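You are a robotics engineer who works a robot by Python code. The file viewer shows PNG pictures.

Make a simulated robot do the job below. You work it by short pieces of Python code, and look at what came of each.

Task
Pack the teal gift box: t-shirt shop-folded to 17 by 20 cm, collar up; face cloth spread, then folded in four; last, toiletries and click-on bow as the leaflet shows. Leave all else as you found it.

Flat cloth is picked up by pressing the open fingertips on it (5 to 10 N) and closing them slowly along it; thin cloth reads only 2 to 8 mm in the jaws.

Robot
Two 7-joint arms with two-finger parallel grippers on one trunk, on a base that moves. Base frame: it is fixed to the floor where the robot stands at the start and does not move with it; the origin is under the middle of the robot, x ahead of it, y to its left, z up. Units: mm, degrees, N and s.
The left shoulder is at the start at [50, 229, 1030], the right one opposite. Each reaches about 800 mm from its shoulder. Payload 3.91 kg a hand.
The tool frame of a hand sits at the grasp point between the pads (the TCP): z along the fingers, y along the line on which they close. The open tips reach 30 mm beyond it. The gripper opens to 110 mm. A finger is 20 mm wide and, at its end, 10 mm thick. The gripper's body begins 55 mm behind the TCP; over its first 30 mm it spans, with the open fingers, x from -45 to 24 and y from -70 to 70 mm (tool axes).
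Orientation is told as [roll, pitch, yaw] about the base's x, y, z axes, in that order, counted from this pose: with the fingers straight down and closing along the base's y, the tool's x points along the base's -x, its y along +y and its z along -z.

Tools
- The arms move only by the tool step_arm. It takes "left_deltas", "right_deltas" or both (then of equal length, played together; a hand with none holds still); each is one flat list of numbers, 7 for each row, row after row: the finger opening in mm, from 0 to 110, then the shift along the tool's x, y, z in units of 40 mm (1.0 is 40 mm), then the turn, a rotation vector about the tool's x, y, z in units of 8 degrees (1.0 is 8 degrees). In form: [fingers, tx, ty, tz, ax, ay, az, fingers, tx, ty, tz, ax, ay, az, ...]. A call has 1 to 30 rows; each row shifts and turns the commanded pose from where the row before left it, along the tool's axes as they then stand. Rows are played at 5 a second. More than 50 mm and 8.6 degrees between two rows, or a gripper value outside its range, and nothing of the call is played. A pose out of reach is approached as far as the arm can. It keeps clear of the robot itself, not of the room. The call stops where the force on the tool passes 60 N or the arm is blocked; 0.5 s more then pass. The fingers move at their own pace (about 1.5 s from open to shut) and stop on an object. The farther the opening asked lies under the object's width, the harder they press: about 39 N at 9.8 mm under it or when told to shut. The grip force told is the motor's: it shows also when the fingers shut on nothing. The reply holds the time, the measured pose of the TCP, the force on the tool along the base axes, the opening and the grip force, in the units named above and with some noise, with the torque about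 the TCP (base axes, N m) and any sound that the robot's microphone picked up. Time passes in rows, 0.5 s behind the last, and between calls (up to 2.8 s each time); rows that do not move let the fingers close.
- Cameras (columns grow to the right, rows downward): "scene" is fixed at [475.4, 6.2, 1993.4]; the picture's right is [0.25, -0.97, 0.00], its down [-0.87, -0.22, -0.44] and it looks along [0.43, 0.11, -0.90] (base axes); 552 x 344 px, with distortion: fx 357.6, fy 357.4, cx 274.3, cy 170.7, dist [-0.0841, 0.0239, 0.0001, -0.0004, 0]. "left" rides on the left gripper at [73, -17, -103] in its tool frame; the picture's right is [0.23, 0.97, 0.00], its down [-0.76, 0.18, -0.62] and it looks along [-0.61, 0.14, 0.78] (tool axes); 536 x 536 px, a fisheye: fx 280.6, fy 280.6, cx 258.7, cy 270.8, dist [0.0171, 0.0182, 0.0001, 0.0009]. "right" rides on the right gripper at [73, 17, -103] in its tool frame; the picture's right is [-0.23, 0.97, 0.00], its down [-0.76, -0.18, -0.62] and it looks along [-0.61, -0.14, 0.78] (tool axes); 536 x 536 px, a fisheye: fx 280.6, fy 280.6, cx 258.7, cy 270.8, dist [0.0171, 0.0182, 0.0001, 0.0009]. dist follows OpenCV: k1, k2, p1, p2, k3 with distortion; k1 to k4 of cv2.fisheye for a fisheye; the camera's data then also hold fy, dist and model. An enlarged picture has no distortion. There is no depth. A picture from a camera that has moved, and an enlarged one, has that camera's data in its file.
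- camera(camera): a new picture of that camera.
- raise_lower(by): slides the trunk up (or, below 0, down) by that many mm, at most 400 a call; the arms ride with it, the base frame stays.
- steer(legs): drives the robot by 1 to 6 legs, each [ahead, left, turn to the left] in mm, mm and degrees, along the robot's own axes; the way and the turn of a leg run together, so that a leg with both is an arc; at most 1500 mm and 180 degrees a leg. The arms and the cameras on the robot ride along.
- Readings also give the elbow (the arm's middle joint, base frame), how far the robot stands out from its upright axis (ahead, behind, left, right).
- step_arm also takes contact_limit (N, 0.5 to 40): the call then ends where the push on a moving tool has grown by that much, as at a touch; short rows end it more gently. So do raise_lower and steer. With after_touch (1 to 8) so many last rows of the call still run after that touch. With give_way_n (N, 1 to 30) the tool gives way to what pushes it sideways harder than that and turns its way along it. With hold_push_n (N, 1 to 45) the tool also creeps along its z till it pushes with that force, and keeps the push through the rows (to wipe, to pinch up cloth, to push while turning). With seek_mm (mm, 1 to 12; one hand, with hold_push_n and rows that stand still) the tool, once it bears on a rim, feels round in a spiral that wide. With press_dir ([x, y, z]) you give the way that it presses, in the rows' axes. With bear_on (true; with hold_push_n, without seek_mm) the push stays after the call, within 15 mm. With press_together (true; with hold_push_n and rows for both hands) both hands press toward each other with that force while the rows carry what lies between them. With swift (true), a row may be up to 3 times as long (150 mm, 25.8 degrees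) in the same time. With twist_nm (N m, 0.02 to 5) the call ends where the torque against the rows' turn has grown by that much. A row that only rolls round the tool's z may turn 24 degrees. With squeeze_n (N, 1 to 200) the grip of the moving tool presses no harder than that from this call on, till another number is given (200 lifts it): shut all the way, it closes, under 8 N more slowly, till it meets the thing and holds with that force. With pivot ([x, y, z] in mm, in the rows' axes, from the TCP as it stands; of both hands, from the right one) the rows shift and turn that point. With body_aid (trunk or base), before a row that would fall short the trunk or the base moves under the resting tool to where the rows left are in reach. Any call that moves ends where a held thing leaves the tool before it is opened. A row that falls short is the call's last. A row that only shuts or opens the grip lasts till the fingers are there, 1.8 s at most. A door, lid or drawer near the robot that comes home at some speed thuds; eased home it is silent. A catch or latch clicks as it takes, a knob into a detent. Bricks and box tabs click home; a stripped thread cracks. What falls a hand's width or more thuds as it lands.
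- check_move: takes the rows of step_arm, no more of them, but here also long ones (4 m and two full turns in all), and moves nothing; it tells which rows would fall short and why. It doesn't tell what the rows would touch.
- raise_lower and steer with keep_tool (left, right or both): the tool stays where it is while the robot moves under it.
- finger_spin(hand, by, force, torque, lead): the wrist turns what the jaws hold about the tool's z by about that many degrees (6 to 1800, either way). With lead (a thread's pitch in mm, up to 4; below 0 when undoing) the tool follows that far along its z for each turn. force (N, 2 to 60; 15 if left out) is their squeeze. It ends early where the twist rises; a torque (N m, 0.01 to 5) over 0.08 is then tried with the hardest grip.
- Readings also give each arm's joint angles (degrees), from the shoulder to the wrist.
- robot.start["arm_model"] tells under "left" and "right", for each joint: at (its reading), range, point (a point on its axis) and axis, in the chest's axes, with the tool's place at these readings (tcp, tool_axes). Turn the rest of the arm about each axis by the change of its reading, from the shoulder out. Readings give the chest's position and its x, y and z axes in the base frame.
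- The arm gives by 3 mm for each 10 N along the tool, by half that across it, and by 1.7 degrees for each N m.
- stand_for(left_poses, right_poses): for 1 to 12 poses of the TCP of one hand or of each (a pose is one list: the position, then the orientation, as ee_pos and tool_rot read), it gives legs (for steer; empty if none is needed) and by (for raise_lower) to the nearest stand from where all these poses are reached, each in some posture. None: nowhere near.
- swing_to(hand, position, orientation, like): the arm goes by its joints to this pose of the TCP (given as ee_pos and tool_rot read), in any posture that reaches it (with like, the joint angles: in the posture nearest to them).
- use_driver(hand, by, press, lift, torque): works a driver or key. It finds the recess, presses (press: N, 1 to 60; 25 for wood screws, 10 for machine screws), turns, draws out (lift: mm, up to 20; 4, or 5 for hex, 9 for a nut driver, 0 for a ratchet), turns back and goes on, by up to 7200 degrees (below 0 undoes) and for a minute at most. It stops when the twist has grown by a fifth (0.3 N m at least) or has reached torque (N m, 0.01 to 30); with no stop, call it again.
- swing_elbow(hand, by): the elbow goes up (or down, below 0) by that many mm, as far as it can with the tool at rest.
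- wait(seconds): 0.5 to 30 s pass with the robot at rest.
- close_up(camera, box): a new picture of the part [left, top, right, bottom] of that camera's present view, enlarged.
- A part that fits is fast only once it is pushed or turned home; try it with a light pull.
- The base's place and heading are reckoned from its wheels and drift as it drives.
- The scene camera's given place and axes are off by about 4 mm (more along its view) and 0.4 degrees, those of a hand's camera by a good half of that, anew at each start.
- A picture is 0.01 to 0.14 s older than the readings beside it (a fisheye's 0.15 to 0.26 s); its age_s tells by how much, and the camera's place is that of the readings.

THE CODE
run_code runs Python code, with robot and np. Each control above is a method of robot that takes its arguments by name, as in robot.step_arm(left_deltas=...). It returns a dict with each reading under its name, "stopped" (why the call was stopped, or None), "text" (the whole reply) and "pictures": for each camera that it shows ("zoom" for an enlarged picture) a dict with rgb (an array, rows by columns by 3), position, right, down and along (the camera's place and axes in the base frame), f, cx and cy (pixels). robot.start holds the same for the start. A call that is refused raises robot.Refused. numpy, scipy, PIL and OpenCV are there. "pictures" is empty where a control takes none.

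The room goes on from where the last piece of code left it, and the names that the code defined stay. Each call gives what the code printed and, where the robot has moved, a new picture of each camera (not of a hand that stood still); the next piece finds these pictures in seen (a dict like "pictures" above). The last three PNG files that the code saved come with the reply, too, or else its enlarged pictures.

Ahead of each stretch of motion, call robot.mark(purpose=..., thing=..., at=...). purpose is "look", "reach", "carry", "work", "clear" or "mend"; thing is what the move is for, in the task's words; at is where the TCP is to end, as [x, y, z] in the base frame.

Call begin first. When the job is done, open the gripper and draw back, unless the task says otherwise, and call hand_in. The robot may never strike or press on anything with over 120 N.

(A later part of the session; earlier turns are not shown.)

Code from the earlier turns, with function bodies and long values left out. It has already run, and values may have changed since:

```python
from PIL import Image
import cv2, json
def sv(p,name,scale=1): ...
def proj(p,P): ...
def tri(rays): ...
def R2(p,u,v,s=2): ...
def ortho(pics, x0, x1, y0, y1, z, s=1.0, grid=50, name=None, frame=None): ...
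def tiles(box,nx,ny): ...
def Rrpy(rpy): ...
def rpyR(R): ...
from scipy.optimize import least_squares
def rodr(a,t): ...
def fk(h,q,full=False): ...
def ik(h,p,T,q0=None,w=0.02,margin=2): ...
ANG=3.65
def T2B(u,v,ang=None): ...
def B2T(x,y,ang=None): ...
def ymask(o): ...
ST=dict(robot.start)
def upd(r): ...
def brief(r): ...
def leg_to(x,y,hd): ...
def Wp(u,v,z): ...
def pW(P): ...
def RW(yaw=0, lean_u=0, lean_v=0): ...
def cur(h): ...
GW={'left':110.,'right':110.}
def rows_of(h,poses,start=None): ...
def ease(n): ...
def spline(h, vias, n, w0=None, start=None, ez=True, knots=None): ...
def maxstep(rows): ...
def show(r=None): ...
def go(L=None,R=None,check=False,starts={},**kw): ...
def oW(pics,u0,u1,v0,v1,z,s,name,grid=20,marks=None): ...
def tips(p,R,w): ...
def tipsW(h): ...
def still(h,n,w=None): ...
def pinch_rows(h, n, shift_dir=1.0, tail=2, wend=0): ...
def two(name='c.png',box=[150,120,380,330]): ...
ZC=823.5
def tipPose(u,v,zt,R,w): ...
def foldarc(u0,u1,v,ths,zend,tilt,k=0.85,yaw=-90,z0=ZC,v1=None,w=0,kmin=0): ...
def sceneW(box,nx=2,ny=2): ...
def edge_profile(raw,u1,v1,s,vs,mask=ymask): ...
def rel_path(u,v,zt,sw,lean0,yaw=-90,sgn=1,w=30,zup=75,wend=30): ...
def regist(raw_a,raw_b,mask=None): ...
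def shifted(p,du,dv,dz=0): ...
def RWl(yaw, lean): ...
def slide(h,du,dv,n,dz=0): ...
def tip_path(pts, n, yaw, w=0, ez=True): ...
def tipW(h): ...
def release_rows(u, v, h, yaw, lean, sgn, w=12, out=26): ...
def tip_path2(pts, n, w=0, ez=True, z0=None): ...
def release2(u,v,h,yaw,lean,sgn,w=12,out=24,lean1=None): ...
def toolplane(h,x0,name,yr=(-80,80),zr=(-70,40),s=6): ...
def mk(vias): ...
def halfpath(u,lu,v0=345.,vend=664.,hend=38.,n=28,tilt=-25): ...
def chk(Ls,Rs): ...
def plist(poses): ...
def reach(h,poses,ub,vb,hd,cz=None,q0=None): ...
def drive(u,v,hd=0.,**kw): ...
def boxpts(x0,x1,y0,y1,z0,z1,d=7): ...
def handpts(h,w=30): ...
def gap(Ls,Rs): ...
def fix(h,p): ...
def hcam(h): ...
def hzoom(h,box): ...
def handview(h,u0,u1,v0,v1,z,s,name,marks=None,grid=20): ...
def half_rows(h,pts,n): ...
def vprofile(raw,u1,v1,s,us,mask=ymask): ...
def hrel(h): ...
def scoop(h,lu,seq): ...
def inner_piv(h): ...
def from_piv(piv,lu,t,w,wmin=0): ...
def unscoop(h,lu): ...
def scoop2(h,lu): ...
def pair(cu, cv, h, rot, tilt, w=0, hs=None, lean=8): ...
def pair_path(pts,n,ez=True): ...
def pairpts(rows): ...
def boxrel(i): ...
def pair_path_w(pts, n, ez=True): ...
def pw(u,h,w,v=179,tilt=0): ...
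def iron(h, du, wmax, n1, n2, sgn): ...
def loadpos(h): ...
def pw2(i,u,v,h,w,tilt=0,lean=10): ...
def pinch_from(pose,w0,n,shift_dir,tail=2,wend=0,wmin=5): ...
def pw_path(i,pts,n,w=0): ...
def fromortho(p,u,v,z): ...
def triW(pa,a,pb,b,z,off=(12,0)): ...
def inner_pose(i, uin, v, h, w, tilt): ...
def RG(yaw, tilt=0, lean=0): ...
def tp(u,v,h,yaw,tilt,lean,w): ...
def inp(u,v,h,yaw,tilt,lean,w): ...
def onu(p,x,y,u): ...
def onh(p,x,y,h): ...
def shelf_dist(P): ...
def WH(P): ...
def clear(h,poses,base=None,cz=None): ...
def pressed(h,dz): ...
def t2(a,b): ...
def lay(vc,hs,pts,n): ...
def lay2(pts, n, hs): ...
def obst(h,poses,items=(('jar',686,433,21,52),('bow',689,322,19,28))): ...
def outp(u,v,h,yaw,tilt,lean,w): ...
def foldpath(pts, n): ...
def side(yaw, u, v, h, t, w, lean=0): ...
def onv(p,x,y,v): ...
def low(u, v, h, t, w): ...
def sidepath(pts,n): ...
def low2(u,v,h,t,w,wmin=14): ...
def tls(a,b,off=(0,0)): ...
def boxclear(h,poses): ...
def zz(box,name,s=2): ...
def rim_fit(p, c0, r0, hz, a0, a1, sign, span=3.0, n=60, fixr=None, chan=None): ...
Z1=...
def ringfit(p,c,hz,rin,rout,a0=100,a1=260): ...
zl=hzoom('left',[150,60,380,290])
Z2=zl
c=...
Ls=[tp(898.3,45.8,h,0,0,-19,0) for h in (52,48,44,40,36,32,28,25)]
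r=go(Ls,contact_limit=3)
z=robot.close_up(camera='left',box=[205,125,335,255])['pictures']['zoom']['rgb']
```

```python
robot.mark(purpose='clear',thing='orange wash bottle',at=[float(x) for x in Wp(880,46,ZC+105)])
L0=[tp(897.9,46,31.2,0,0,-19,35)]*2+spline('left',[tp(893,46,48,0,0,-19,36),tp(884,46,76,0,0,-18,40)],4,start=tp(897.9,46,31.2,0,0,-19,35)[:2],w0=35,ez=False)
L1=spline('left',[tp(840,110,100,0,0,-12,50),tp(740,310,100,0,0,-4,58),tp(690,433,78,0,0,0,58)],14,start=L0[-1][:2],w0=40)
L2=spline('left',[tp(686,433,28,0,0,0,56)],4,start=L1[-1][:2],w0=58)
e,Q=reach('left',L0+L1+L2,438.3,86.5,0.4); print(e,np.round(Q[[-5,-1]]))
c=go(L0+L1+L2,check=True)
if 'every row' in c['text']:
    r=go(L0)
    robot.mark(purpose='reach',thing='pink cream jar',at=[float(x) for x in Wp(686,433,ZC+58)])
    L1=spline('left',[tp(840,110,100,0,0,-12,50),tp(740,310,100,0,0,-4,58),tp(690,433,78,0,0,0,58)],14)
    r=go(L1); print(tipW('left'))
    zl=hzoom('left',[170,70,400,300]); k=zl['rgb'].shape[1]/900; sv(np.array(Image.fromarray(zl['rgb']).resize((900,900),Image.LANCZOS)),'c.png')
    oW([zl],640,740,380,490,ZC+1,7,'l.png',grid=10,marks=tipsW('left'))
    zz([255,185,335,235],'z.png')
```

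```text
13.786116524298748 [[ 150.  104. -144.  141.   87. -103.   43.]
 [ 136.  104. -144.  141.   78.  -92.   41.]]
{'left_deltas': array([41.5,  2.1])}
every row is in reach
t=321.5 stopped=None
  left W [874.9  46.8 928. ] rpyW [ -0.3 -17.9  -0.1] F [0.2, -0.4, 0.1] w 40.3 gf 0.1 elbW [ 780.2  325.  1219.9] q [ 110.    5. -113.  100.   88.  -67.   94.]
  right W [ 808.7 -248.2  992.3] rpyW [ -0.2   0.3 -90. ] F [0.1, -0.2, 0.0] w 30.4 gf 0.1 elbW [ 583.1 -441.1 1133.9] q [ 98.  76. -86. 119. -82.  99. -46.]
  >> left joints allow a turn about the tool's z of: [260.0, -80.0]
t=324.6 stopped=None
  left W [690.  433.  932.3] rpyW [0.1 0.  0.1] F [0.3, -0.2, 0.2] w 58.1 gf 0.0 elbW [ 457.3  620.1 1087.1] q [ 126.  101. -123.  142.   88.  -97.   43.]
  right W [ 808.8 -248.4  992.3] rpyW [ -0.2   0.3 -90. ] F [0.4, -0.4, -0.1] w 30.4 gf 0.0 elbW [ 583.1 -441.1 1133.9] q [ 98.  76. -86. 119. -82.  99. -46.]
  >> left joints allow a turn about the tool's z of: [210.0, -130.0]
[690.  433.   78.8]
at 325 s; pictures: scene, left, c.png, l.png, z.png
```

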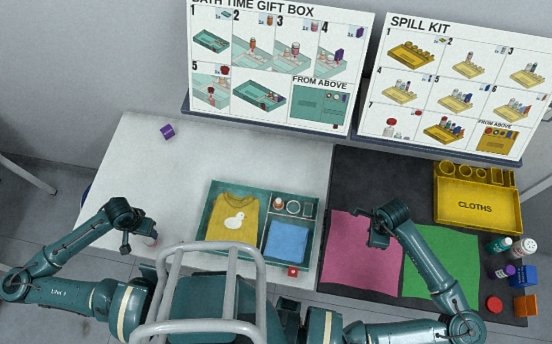

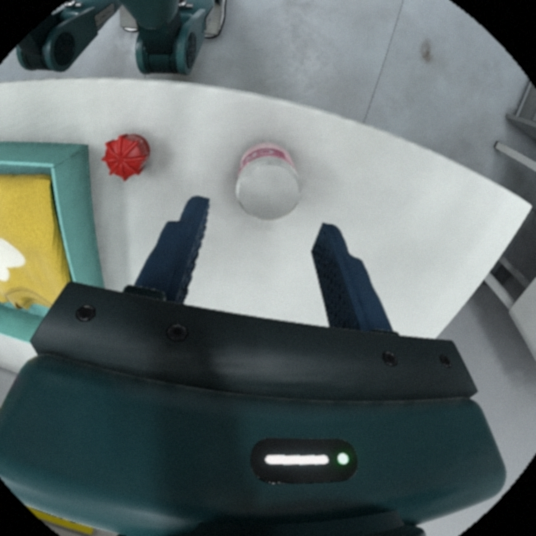

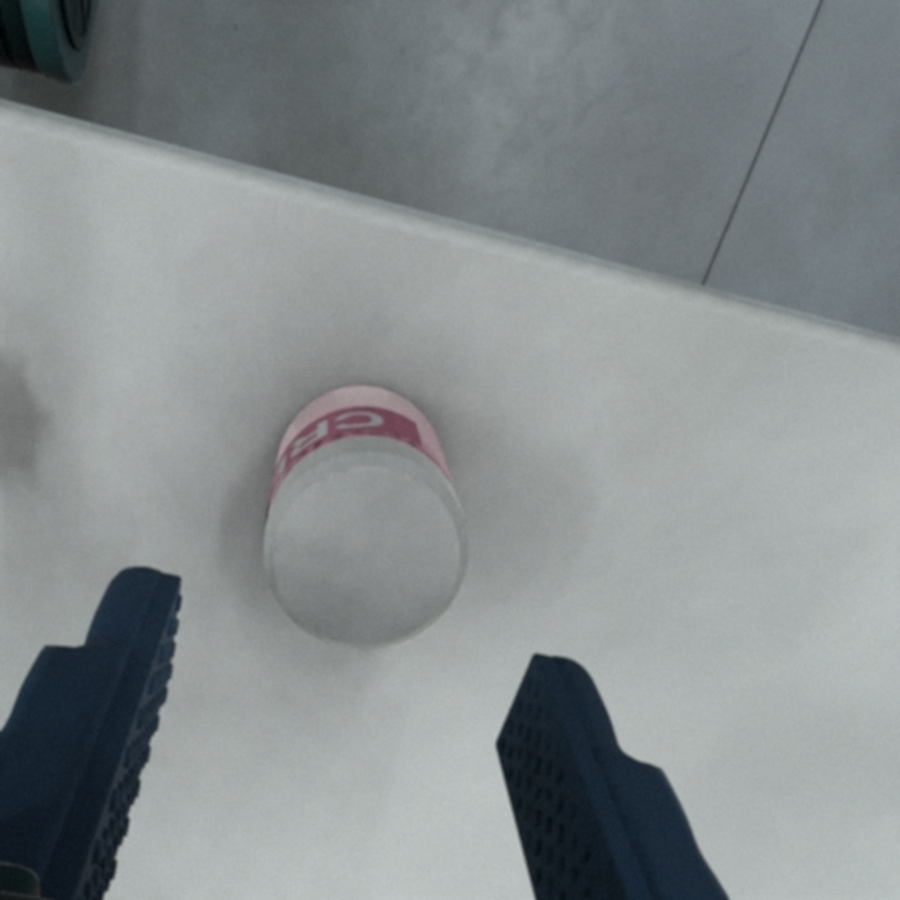

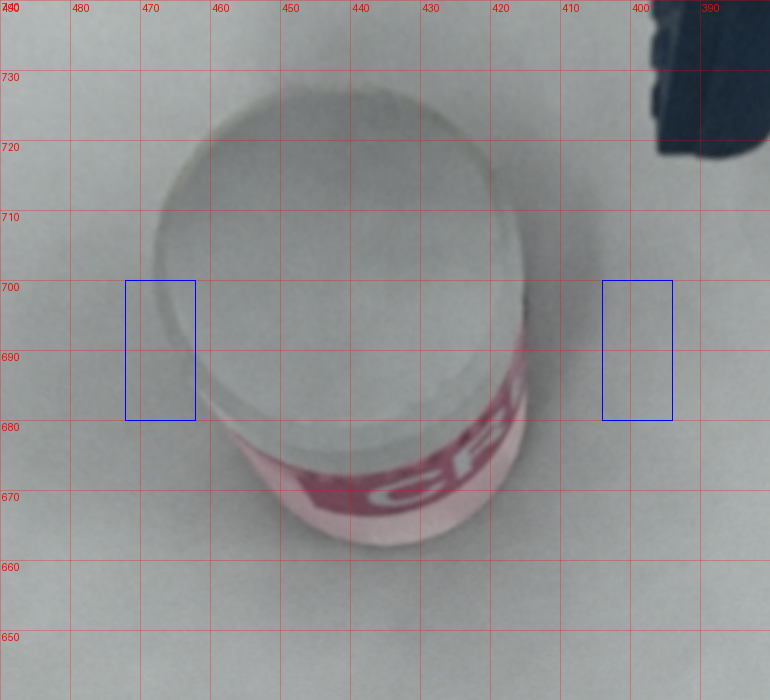

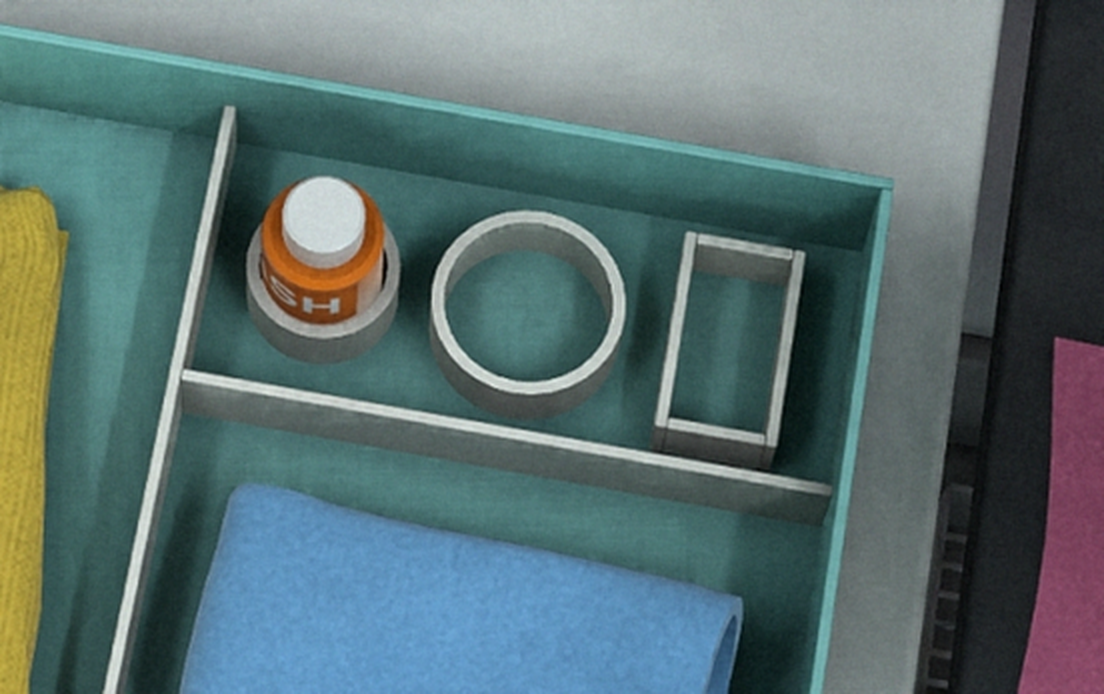

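```python
print(rim_fit(zl,(682,435),20,1,120,250,-1,chan=[1,-1,0]))
Ls=spline('left',[tp(684,435,60,0,0,0,56),tp(683,435,27,0,0,0,54)],6)
c=go(Ls,check=True)
if 'every row' in c['text']:
    r=go(Ls)
    zl=hzoom('left',[170,100,370,300]); a=np.array(Image.fromarray(zl['rgb']).resize((700,700),Image.LANCZOS))
    if abs(r['left_ft_force'][2])<3:
        r=go(still('left',2,0),squeeze_n=20)
    zl=hzoom('left',[170,100,370,300]); k=zl['rgb'].shape[1]/700; sv(np.hstack([a,np.array(Image.fromarray(zl['rgb']).resize((700,700),Image.LANCZOS))]),'c.png')
    print(tipW('left'),WH(zl['position'][None]))
    for hz in(-2.5,1,4): print(hz,rim_fit(zl,(682,435),20,hz,125,240,-1,chan=[1,-1,0],span=4))
```

```text
(array([681.5, 435.2,  19.4]), 0.19)
{'left_deltas': array([11.3,  0.1])}
every row is in reach
t=326.4 stopped=None
  left W [683.  434.5 880.1] rpyW [0.1 0.1 0.1] F [1.1, 0.3, -0.2] w 54.1 gf 0.0 elbW [ 448.2  619.7 1095. ] q [ 111.  101. -122.  142.   78.  -86.   42.]
  right W [ 808.8 -248.4  992.3] rpyW [ -0.2   0.3 -90. ] F [0.0, -0.4, -0.2] w 30.4 gf 0.1 elbW [ 583.1 -441.1 1133.9] q [ 98.  76. -86. 119. -82.  99. -46.]
  >> left joints allow a turn about the tool's z of: [210.0, -130.0]
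t=327.8 stopped=None
  left W [683.  434.4 880.2] rpyW [0.1 0.1 0.1] F [0.9, 0.1, 0.3] w 38.9 gf 17.5 elbW [ 448.2  619.7 1095. ] q [ 111.  101. -122.  142.   78.  -86.   42.]
  right W [ 808.8 -248.3  992.3] rpyW [ -0.2   0.3 -90. ] F [0.3, -0.5, -0.1] w 30.4 gf 0.2 elbW [ 583.1 -441.1 1133.9] q [ 98.  76. -86. 119. -82.  99. -46.]
  >> left joints allow a turn about the tool's z of: [210.0, -130.0]
[683.  434.5  26.7] [[611.9 414.9 160. ]]
-2.5 (array([685.5, 435. ,  20.8]), 0.05)
1 (array([683.9, 434.6,  20.4]), 0.04)
4 (array([682.6, 434.2,  20. ]), 0.04)
at 328 s; pictures: scene, left, c.png
```

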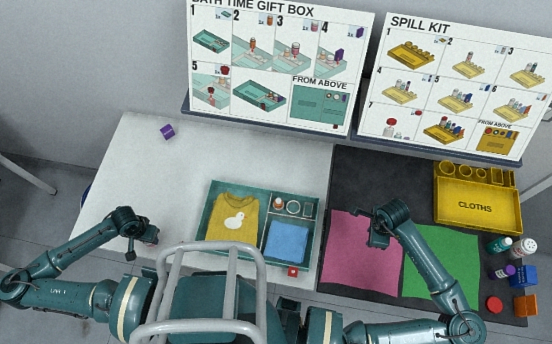

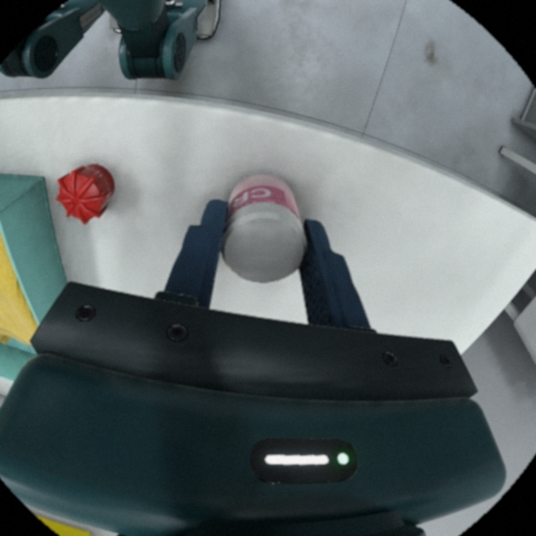

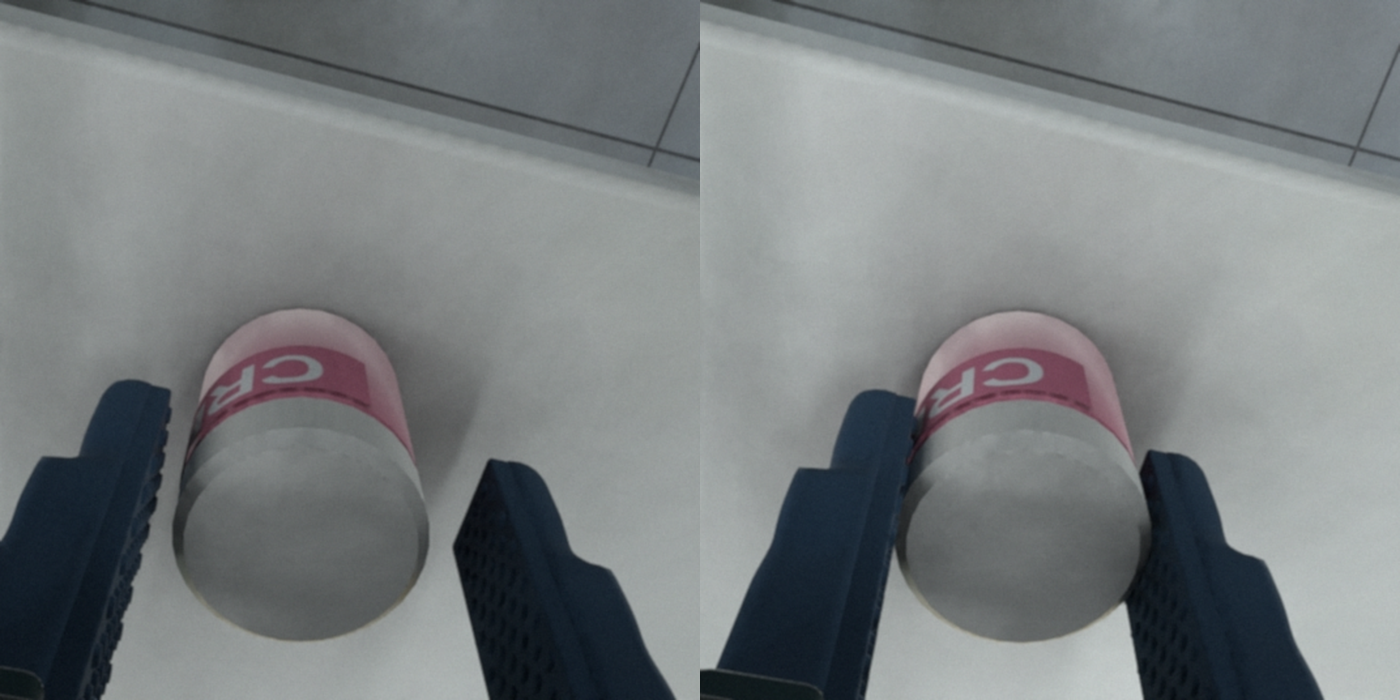

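```python
robot.mark(purpose='carry',thing='pink cream jar, to the large ring',at=[float(x) for x in Wp(894,-6,ZC+60)])
Ls=spline('left',[tp(690,428,62,0,0,0,0),tp(735,340,98,0,0,0,0),tp(820,110,104,0,0,0,0),tp(882,-3,96,0,0,0,0),tp(894,-6.5,72,0,0,0,0),tp(894,-6.5,56,0,0,0,0)],21)
print(clear('left',Ls),gap(Ls,still('right',21)),[np.round(WH((p+R[:,2]*30)[None])[0]).tolist() for p,R,w in Ls[-7:]]); c=go(Ls,check=True)
if 'every row' in c['text'] and min(clear('left',Ls)[1])>20:
    r=go(Ls+Ls[-1:]); print(tipW('left'))
    zl=hzoom('left',[170,80,370,280]); k=zl['rgb'].shape[1]/900; sv(np.array(Image.fromarray(zl['rgb']).resize((900,900),Image.LANCZOS)),'c.png'); Z2=zl
    oW([zl],840,940,-90,90,ZC+23,6,'l.png',grid=10); print(WH(zl['position'][None]))
    for hz in (21,23,25): print(hz,ringfit(zl,(893.5,-6.3),hz,21,24.2,110,260))
```

```text
(np.float64(9.0), [275, 267, 258, 242, 223, 204, 191, 179, 168, 157, 145, 133, 121, 108, 94, 80, 68, 58, 53, 60, 67]) [533. 526. 517. 498. 471. 438. 408. 377. 344. 309. 275. 241. 209. 179.
 145. 115.  95.  87.  92.  97.  97.] [[840.0, 64.0, 103.0], [855.0, 33.0, 102.0], [868.0, 10.0, 99.0], [880.0, -2.0, 97.0], [890.0, -6.0, 85.0], [894.0, -6.0, 68.0], [894.0, -6.0, 56.0]]
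{'left_deltas': array([36.9,  0.1])}
every row is in reach
t=332.4 stopped=None
  left W [892.8  -6.9 909.9] rpyW [-0.2  0.1 -0.3] F [0.7, 0.3, -0.9] w 38.9 gf 17.4 elbW [ 790.8  269.3 1164.1] q [  99.   -5. -106.   72.  104.  -77.   73.]
  right W [ 808.8 -248.4  992.3] rpyW [ -0.2   0.3 -90. ] F [0.2, -0.5, 0.3] w 30.4 gf 0.0 elbW [ 583.1 -441.1 1133.9] q [ 98.  76. -86. 119. -82.  99. -46.]
  >> left joints allow a turn about the tool's z of: [240.0, -100.0]
[892.7  -7.1  56.4]
[[821.  -25.1 189.7]]
21 (array([896.5,  -5.7,  22.1]), array([894.9,  -6.5,  23.6]))
23 (array([896.8,  -5.9,  22.5]), array([895.2,  -6.8,  24. ]))
25 (array([896.2,  -6.2,  22.3]), array([894.6,  -7. ,  23.9]))
at 332 s; pictures: scene, left, c.png, l.png
```

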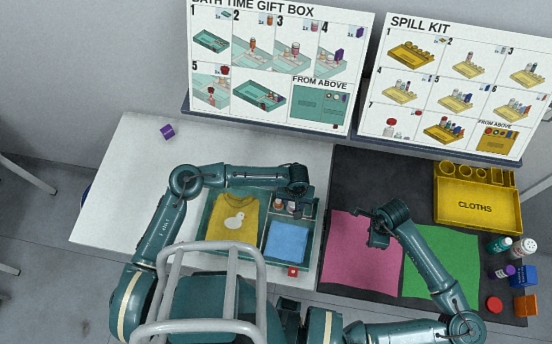

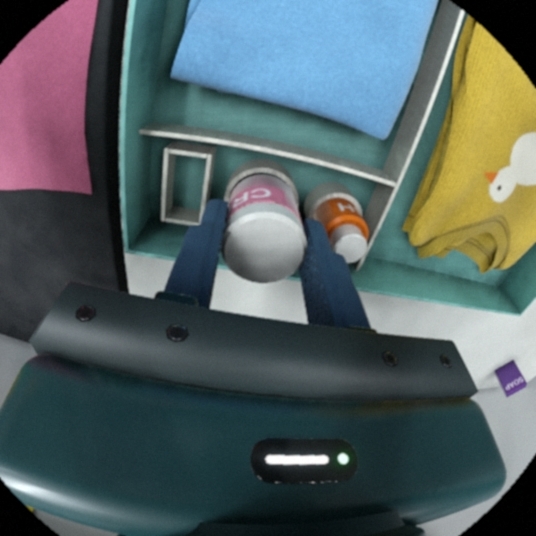

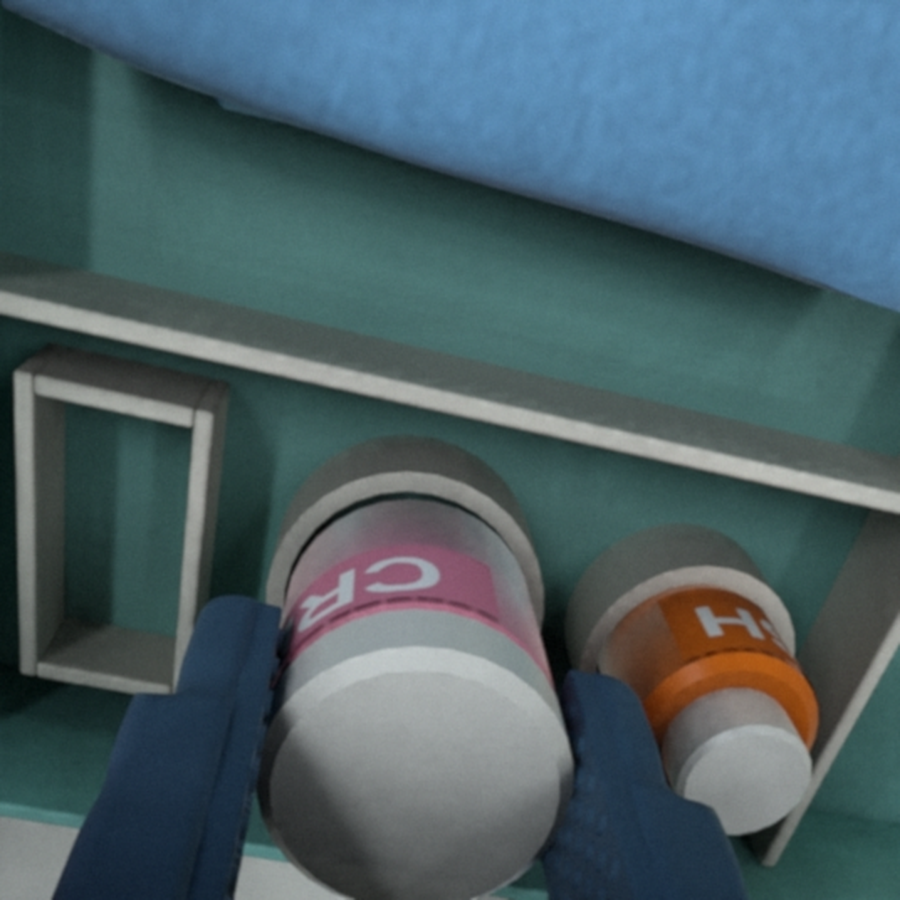

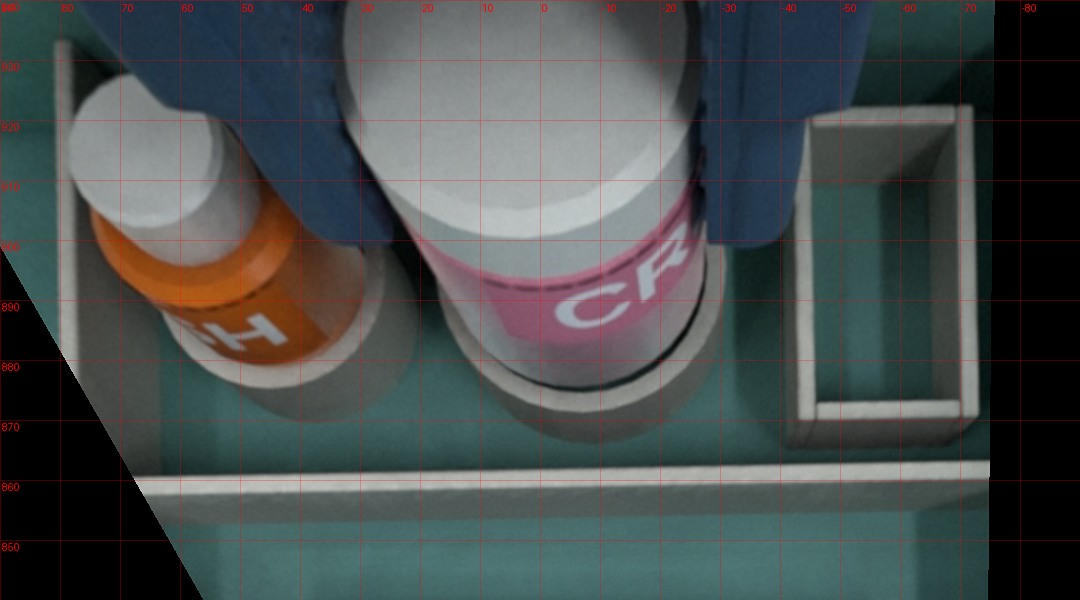

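```python
import inspect
print(tipW('left'), tipW('right'))
```

```text
[892.7  -7.1  56.4] [ 808.7 -248.2  138.8]
at 332 s; pictures: none, as the robot has not moved
```

```python
p=hcam('left'); Image.fromarray(p['rgb']).resize((1072,1072),Image.LANCZOS).save('a.png')
z=hzoom('left',[160,170,340,350]); Image.fromarray(z['rgb']).resize((1072,1072),Image.LANCZOS).save('b.png')
zz([245,175,345,285],'c.png',2)
print(ST['left_ee_pos'],ST['left_tool_rot'],GW)
print([k for k in ST])
```

```text
[891.4, 49.9, 909.9] [-0.2, 0.1, 3.3] {'left': np.float64(0.0), 'right': np.float64(30.0)}
['stopped', 'text', 'time_s', 'left_ee_pos', 'left_tool_rot', 'left_ft_force', 'left_moment', 'left_gripper_width', 'left_finger_force', 'left_joint angles', 'left_elbow', 'right_ee_pos', 'right_tool_rot', 'right_ft_force', 'right_moment', 'right_gripper_width', 'right_finger_force', 'right_joint angles', 'right_elbow', 'trunk travel left (down, up)', 'robot x, y, heading', 'stands out', 'chest position', 'chest axes', 'pictures', 'arm_model', "left joints allow a turn about the tool's z of", "right joints allow a turn about the tool's z of", 'left_mean force', 'right_mean force', 'stopped in row 7 (left hand)', 'left hand out of reach, approached as far as the arm can', 'stopped in row 5 (right hand)', 'stopped in row 6 (right hand)', 'stopped in row 3 (left hand)', 'stopped in row 8 (left hand)']
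at 332 s; pictures: a.png, b.png, c.png
```

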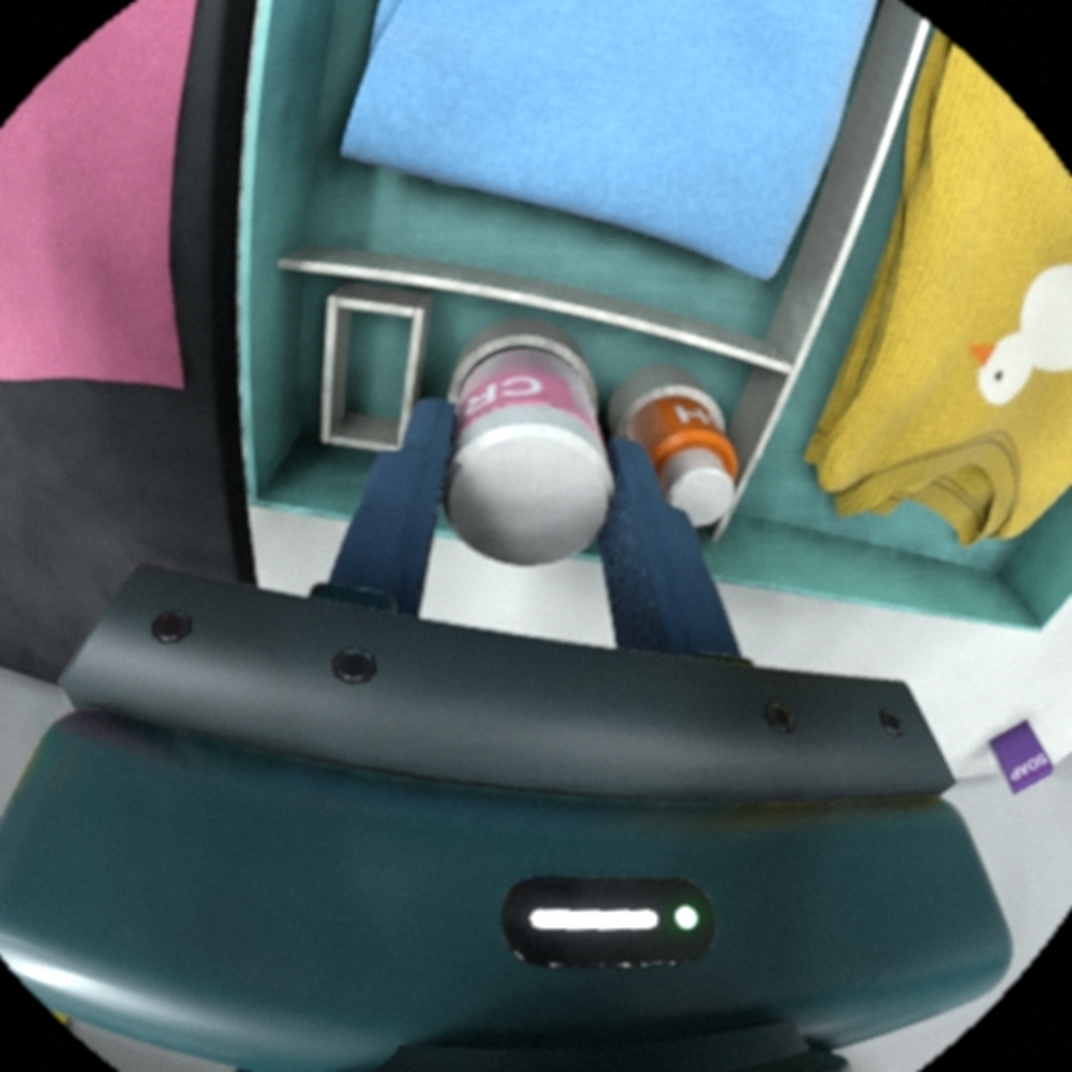

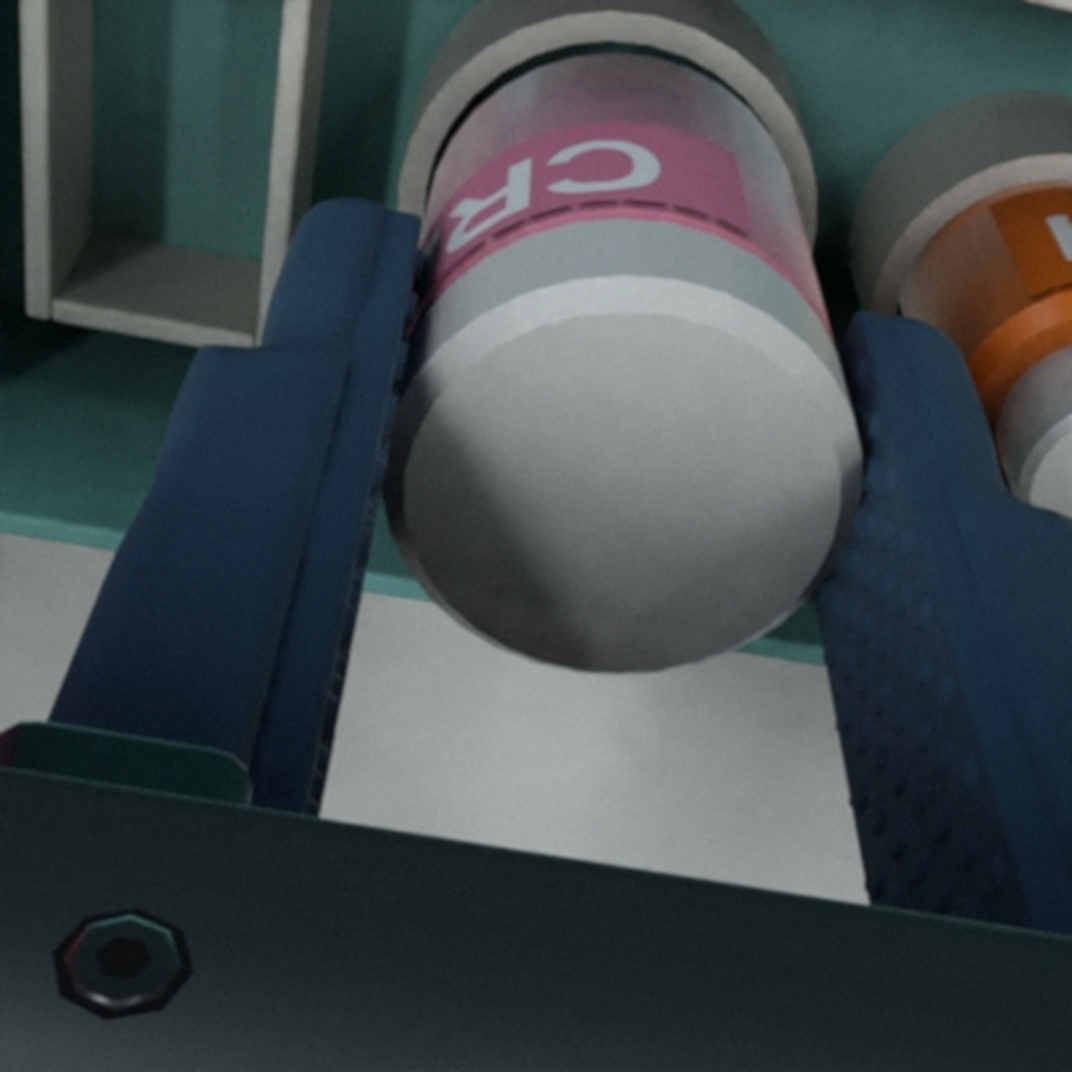

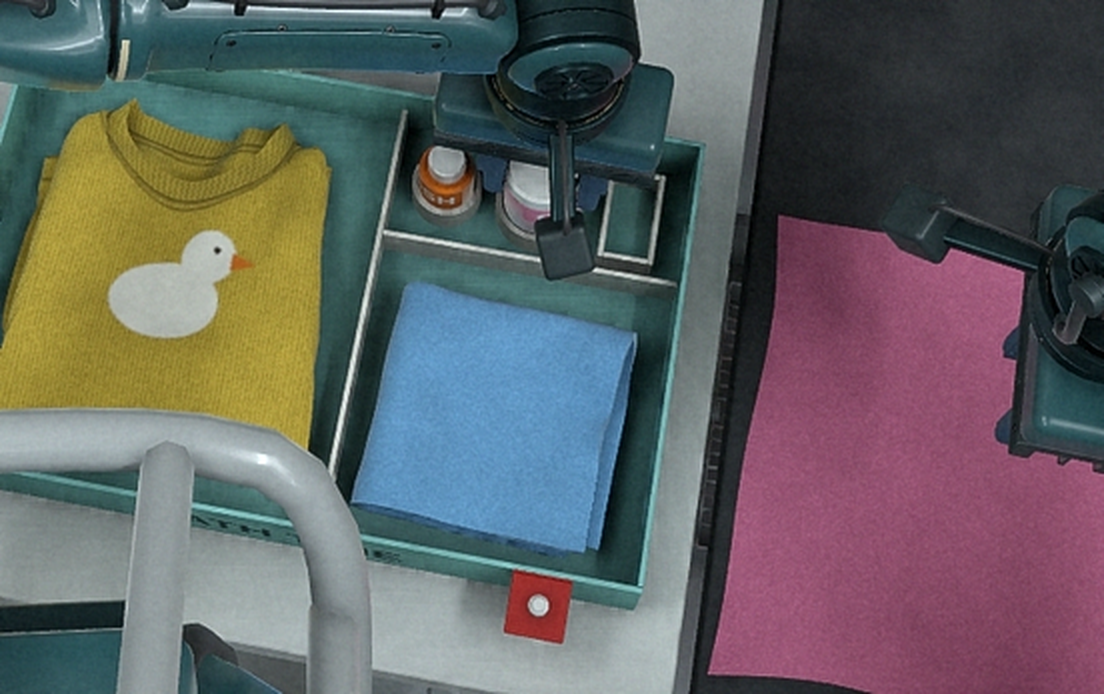

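```python
t=tipW('left')
P=[tp(895.0,-6.7,54.5,0,0,0,0),tp(895.3,-6.6,51,0,0,0,0)]+[tp(895.3,-6.6,h,0,0,0,0) for h in (48,45,41,37,34,31.5,29.5,28)]
print(clear('left',P))
robot.mark(purpose='carry',thing='cream jar into its ring',at=[float(x) for x in P[-2][0]])
r=go(L=P,contact_limit=3)
print(tipW('left'))
z=hzoom('left',[160,150,350,340]); Image.fromarray(z['rgb']).resize((1072,1072),Image.LANCZOS).save('b.png')
```

```text
(np.float64(0.0), [68, 70, 72, 74, 77, 80, 83, 84, 86, 87])
t=335.1 stopped=stopped in row 10 (left hand): the force on the tool changed by as much as was asked; the commanded pose now lies on the row's line, as far along as the tool got
  left W [895.7  -6.3 883.9] rpyW [0.3 0.2 0.3] F [-0.3, 0.1, 0.7] w 38.9 gf 17.1 elbW [ 792.7  264.8 1148. ] q [  96.   -6. -108.   70.  103.  -75.   73.]
  right W [ 808.8 -248.3  992.2] rpyW [ -0.2   0.3 -90. ] F [0.1, -0.4, 0.2] w 30.4 gf 0.0 elbW [ 583.1 -441.1 1133.9] q [ 98.  76. -86. 119. -82.  99. -46.]
  >> left joints allow a turn about the tool's z of: [240.0, -100.0] | stopped in row 10 (left hand): the force on the tool changed by as much as was asked; the commanded pose now lies on the row's line, as far along as the tool got
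[895.6  -6.2  30.4]
at 335 s; pictures: scene, left, b.png
```

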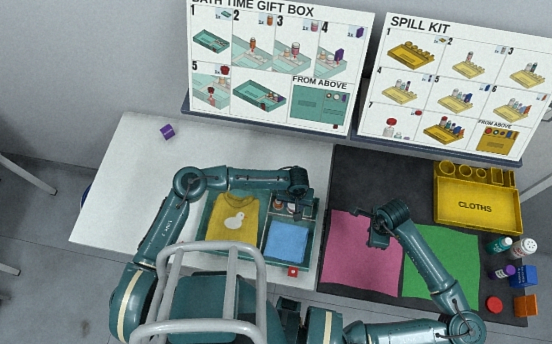

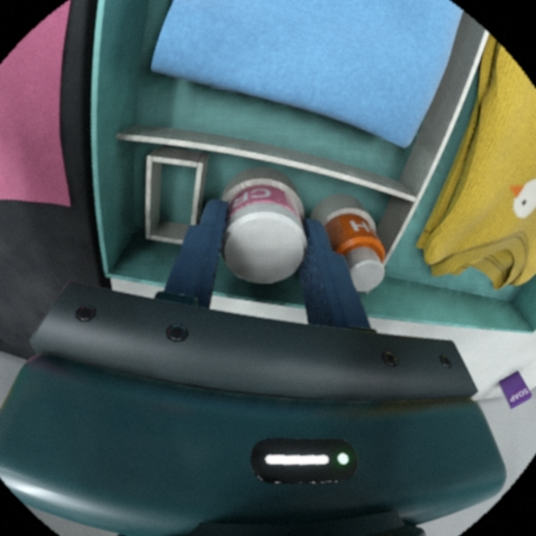

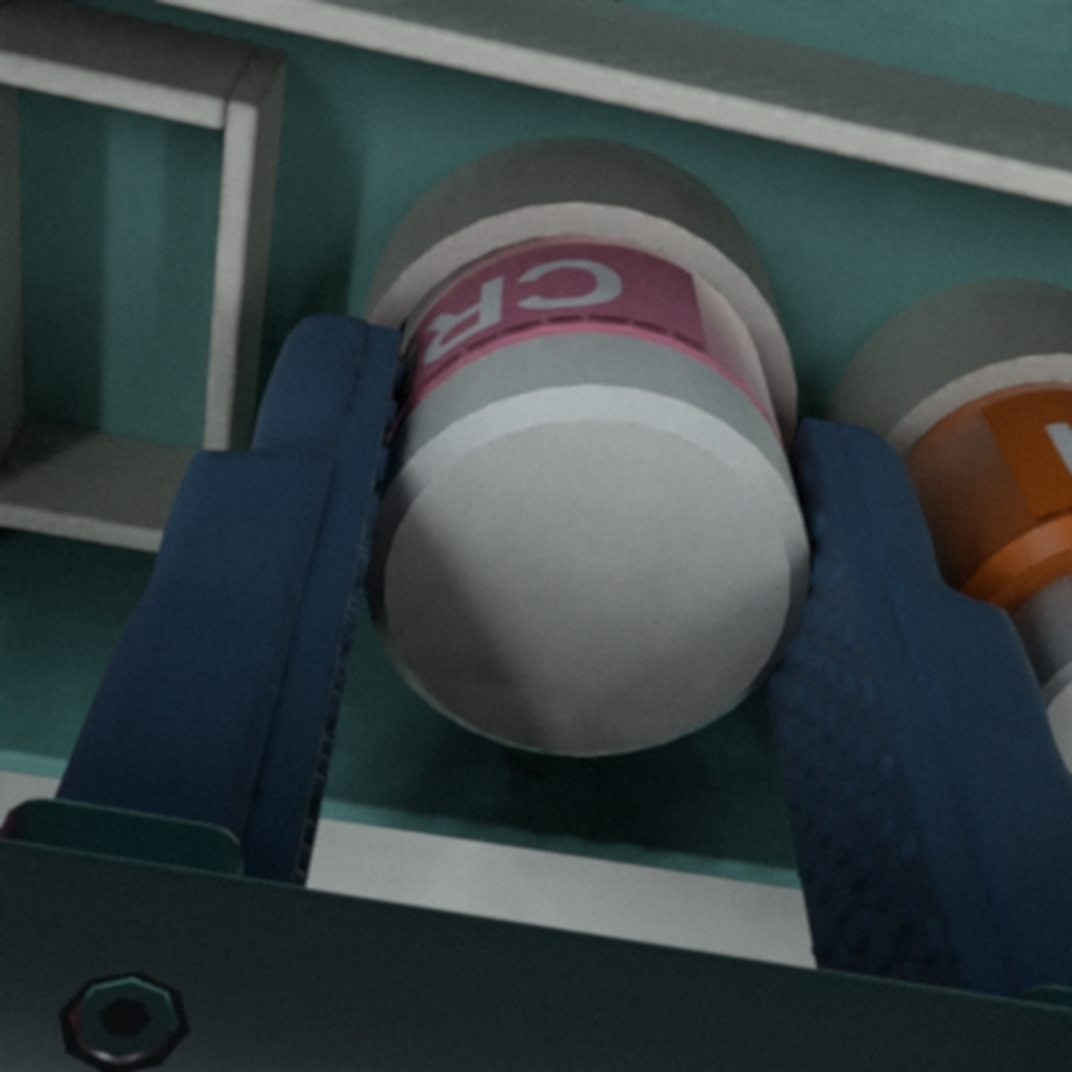

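```python
zz([290,10,370,90],'a.png',2)
zz([180,50,270,125],'b.png',2)
zz([280,70,360,140],'c.png',2)
```

```text
at 335 s; pictures: a.png, b.png, c.png
```

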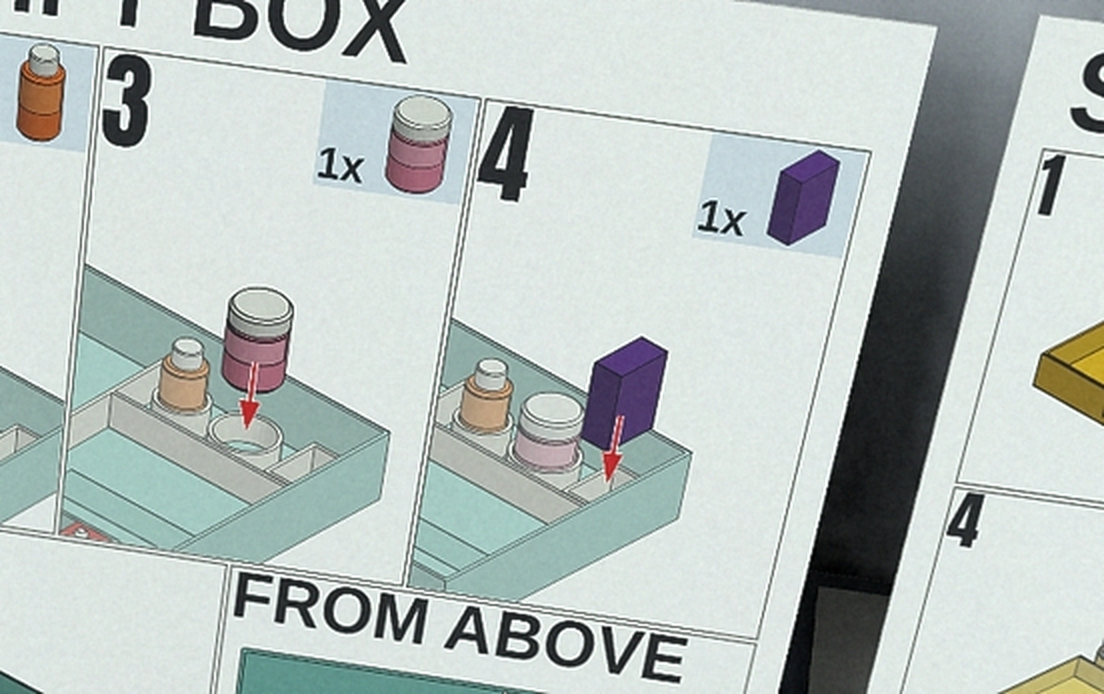

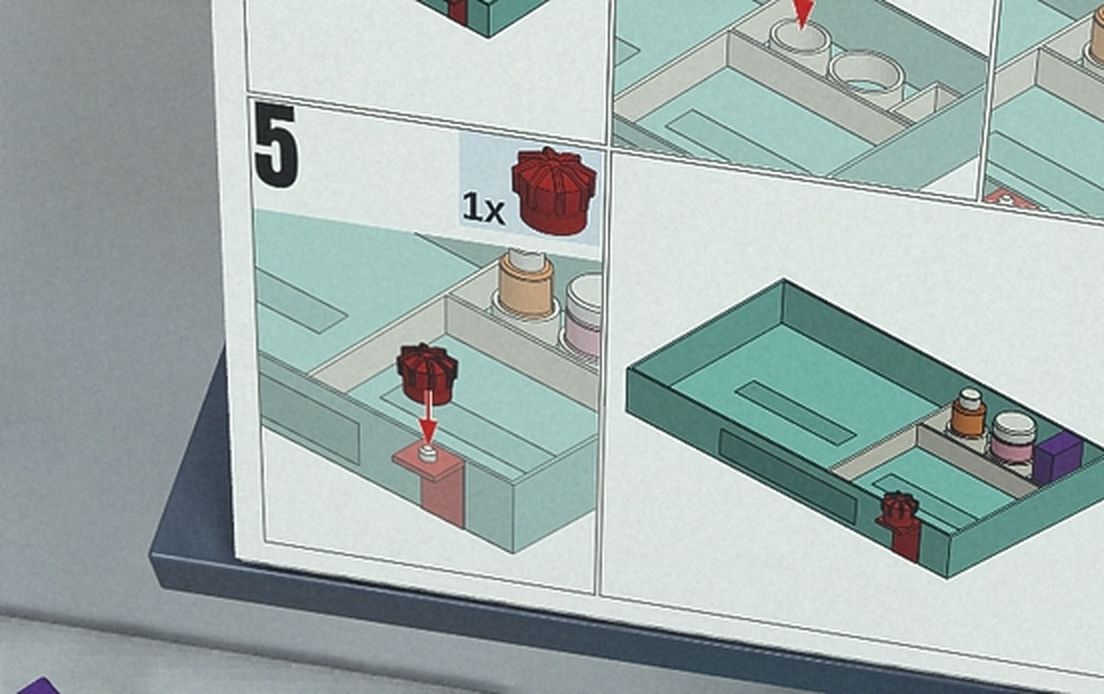

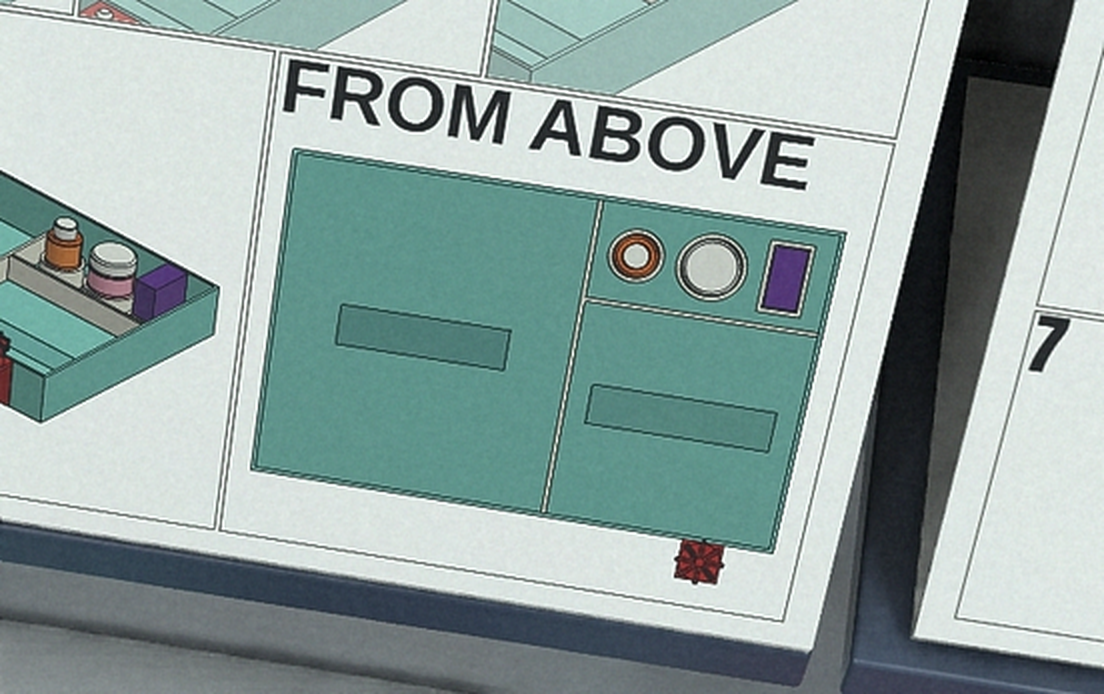

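```python
x,y,hd=ST['robot x, y, heading']; base=(*B2T(x,y),hd-ANG); print(base, ST['chest position'], ST['trunk travel left (down, up)'])
for lean in (0,-10,-15,-19,-25,-30,-35):
    a=[tp(1095,515,h,-38,0,lean,50) for h in (90,60,29)]
    b=[tp(896,-57.5,h,0,0,lean,50) for h in (90,60,29)]
    ea,Qa=reach('left',a,*base); eb,Qb=reach('left',b,*base)
    print(lean,round(ea,1),np.round(Qa[-1]),round(eb,1),np.round(Qb[-1]),clear('left',b)[1])
```

```text
(np.float64(438.37474885021817), np.float64(86.16721865366274), 0.25) [431.6, 110.7, 1119.7] [-340.0, 163.0]
0 28.8 [  86.   21. -102.    8.  102.  -81.  -52.] 0.0 [  94.  -16. -107.   57.  104.  -77.   71.] [46, 63, 86]
-10 9.6 [ 85.  24. -98.   8. 108. -78. -56.] 0.0 [  98.  -15. -110.   68.   96.  -71.   82.] [82, 95, 114]
-15 0.9 [ 85.  26. -96.   8. 111. -76. -59.] 0.0 [ 100.  -14. -112.   73.   91.  -69.   88.] [101, 114, 130]
-19 0.1 [ 85.  35. -95.  23. 111. -71. -53.] 0.0 [ 101.  -15. -113.   76.   87.  -68.   92.] [116, 128, 140]
-25 0.0 [ 83.  41. -91.  33. 112. -66. -52.] 0.0 [ 102.  -15. -114.   80.   80.  -67.  100.] [139, 145, 149]
-30 0.0 [ 81.  45. -88.  37. 114. -62. -53.] 0.0 [ 102.  -16. -116.   83.   74.  -68.  106.] [152, 153, 153]
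-35 0.0 [ 78.  48. -84.  41. 116. -59. -55.] 0.0 [ 102.  -17. -116.   85.   68.  -70.  111.] [158, 156, 155]
at 335 s; pictures: none, as the robot has not moved
```

```python
t=tipW('left'); print(t)
d=np.array([np.cos(np.radians(-38)),np.sin(np.radians(-38))])
LEAN=-21
sg=np.array([1095,515])+d*4.5
def soap_pre(back): 
    q=sg-d*back*np.sin(np.radians(-LEAN)); return (q[0],q[1],27.5+back*np.cos(np.radians(LEAN)))
p0,R0=cur('left')
up=[(p0+[0,0,dz],R0,46) for dz in (3,12,27)]
vias=[tp(t[0],t[1]+3,82,0,0,-2,46),tp(905,60,108,-4,0,-9,46),tp(965,290,115,-22,0,-21,46),tp(1055,500,100,-36,0,LEAN,46),tp(*soap_pre(48),-38,0,LEAN,46)]
n=20
s=np.r_[np.linspace(0,1,n+1)[1:]]
P2=spline('left',vias,n,w0=46,start=up[-1][:2],ez=True)
PL=[(p0,R0,46)]+up+P2
print(clear('left',PL)); print([np.round(WH(p+R[:,2]*30)).tolist() for p,R,w in PL])
go(L=PL,check=True);
```

```text
[895.6  -6.2  30.4]
(np.float64(0.0), [85, 82, 75, 65, 59, 57, 58, 61, 64, 64, 62, 58, 54, 48, 41, 39, 57, 85, 114, 141, 163, 177, 184, 185])
[[896.0, -6.0, 30.0], [896.0, -6.0, 33.0], [896.0, -6.0, 42.0], [896.0, -6.0, 57.0], [895.0, -5.0, 73.0], [896.0, -1.0, 86.0], [899.0, 19.0, 98.0], [904.0, 51.0, 107.0], [908.0, 81.0, 109.0], [914.0, 114.0, 111.0], [923.0, 149.0, 112.0], [933.0, 187.0, 113.0], [944.0, 226.0, 114.0], [957.0, 264.0, 115.0], [969.0, 302.0, 115.0], [981.0, 342.0, 114.0], [995.0, 381.0, 113.0], [1009.0, 417.0, 111.0], [1023.0, 449.0, 108.0], [1037.0, 474.0, 105.0], [1050.0, 494.0, 101.0], [1063.0, 508.0, 95.0], [1076.0, 517.0, 82.0], [1085.0, 523.0, 72.0]]
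{'left_deltas': array([41.7,  3.6])}
every row is in reach
at 335 s; pictures: scene
```

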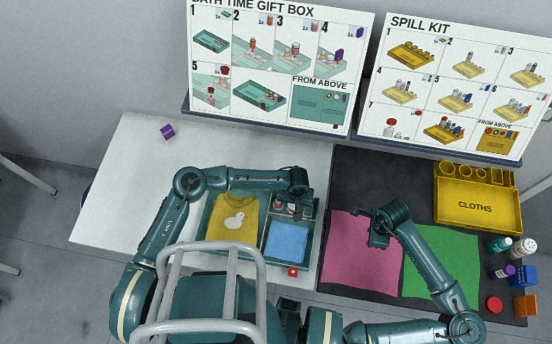

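```python
robot.mark(purpose='clear',thing='cream jar',at=[float(x) for x in up[-1][0]])
r=go(L=[(p0,R0,46)])
p1,R1=cur('left')
robot.mark(purpose='reach',thing='soap',at=[float(x) for x in PL[-1][0]])
r=go(L=PL[1:])
print(tipW('left'))
z=hzoom('left',[170,150,360,340]); Image.fromarray(z['rgb']).resize((1072,1072),Image.LANCZOS).save('b.png')
zz([255,180,335,235],'c.png',2)
```

```text
t=335.6 stopped=None
  left W [895.4  -6.5 883.8] rpyW [ 0.4 -0.3  0.1] F [0.0, 0.0, 0.4] w 46.2 gf 0.1 elbW [ 792.7  264.8 1148. ] q [  96.   -6. -108.   71.  102.  -75.   74.]
  right W [ 808.8 -248.4  992.3] rpyW [ -0.2   0.3 -90. ] F [0.1, -0.5, 0.1] w 30.4 gf 0.0 elbW [ 583.1 -441.1 1133.9] q [ 98.  76. -86. 119. -82.  99. -46.]
  >> left joints allow a turn about the tool's z of: [240.0, -100.0]
t=340.7 stopped=None
  left W [1076.2  529.9  921.6] rpyW [ -0.2 -20.9 -37.9] F [-0.6, 0.0, -0.2] w 46.2 gf 0.0 elbW [ 731.5  503.3 1120.2] q [  91.   41. -100.   33.  114.  -72.  -51.]
  right W [ 808.7 -248.2  992.4] rpyW [ -0.1   0.3 -90. ] F [0.1, -0.6, 0.5] w 30.4 gf 0.2 elbW [ 583.1 -441.1 1133.9] q [ 98.  76. -86. 119. -82.  99. -46.]
  >> left joints allow a turn about the tool's z of: [120.0, -230.0]
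[1084.6  523.2   70.1]
at 341 s; pictures: scene, left, b.png, c.png
```

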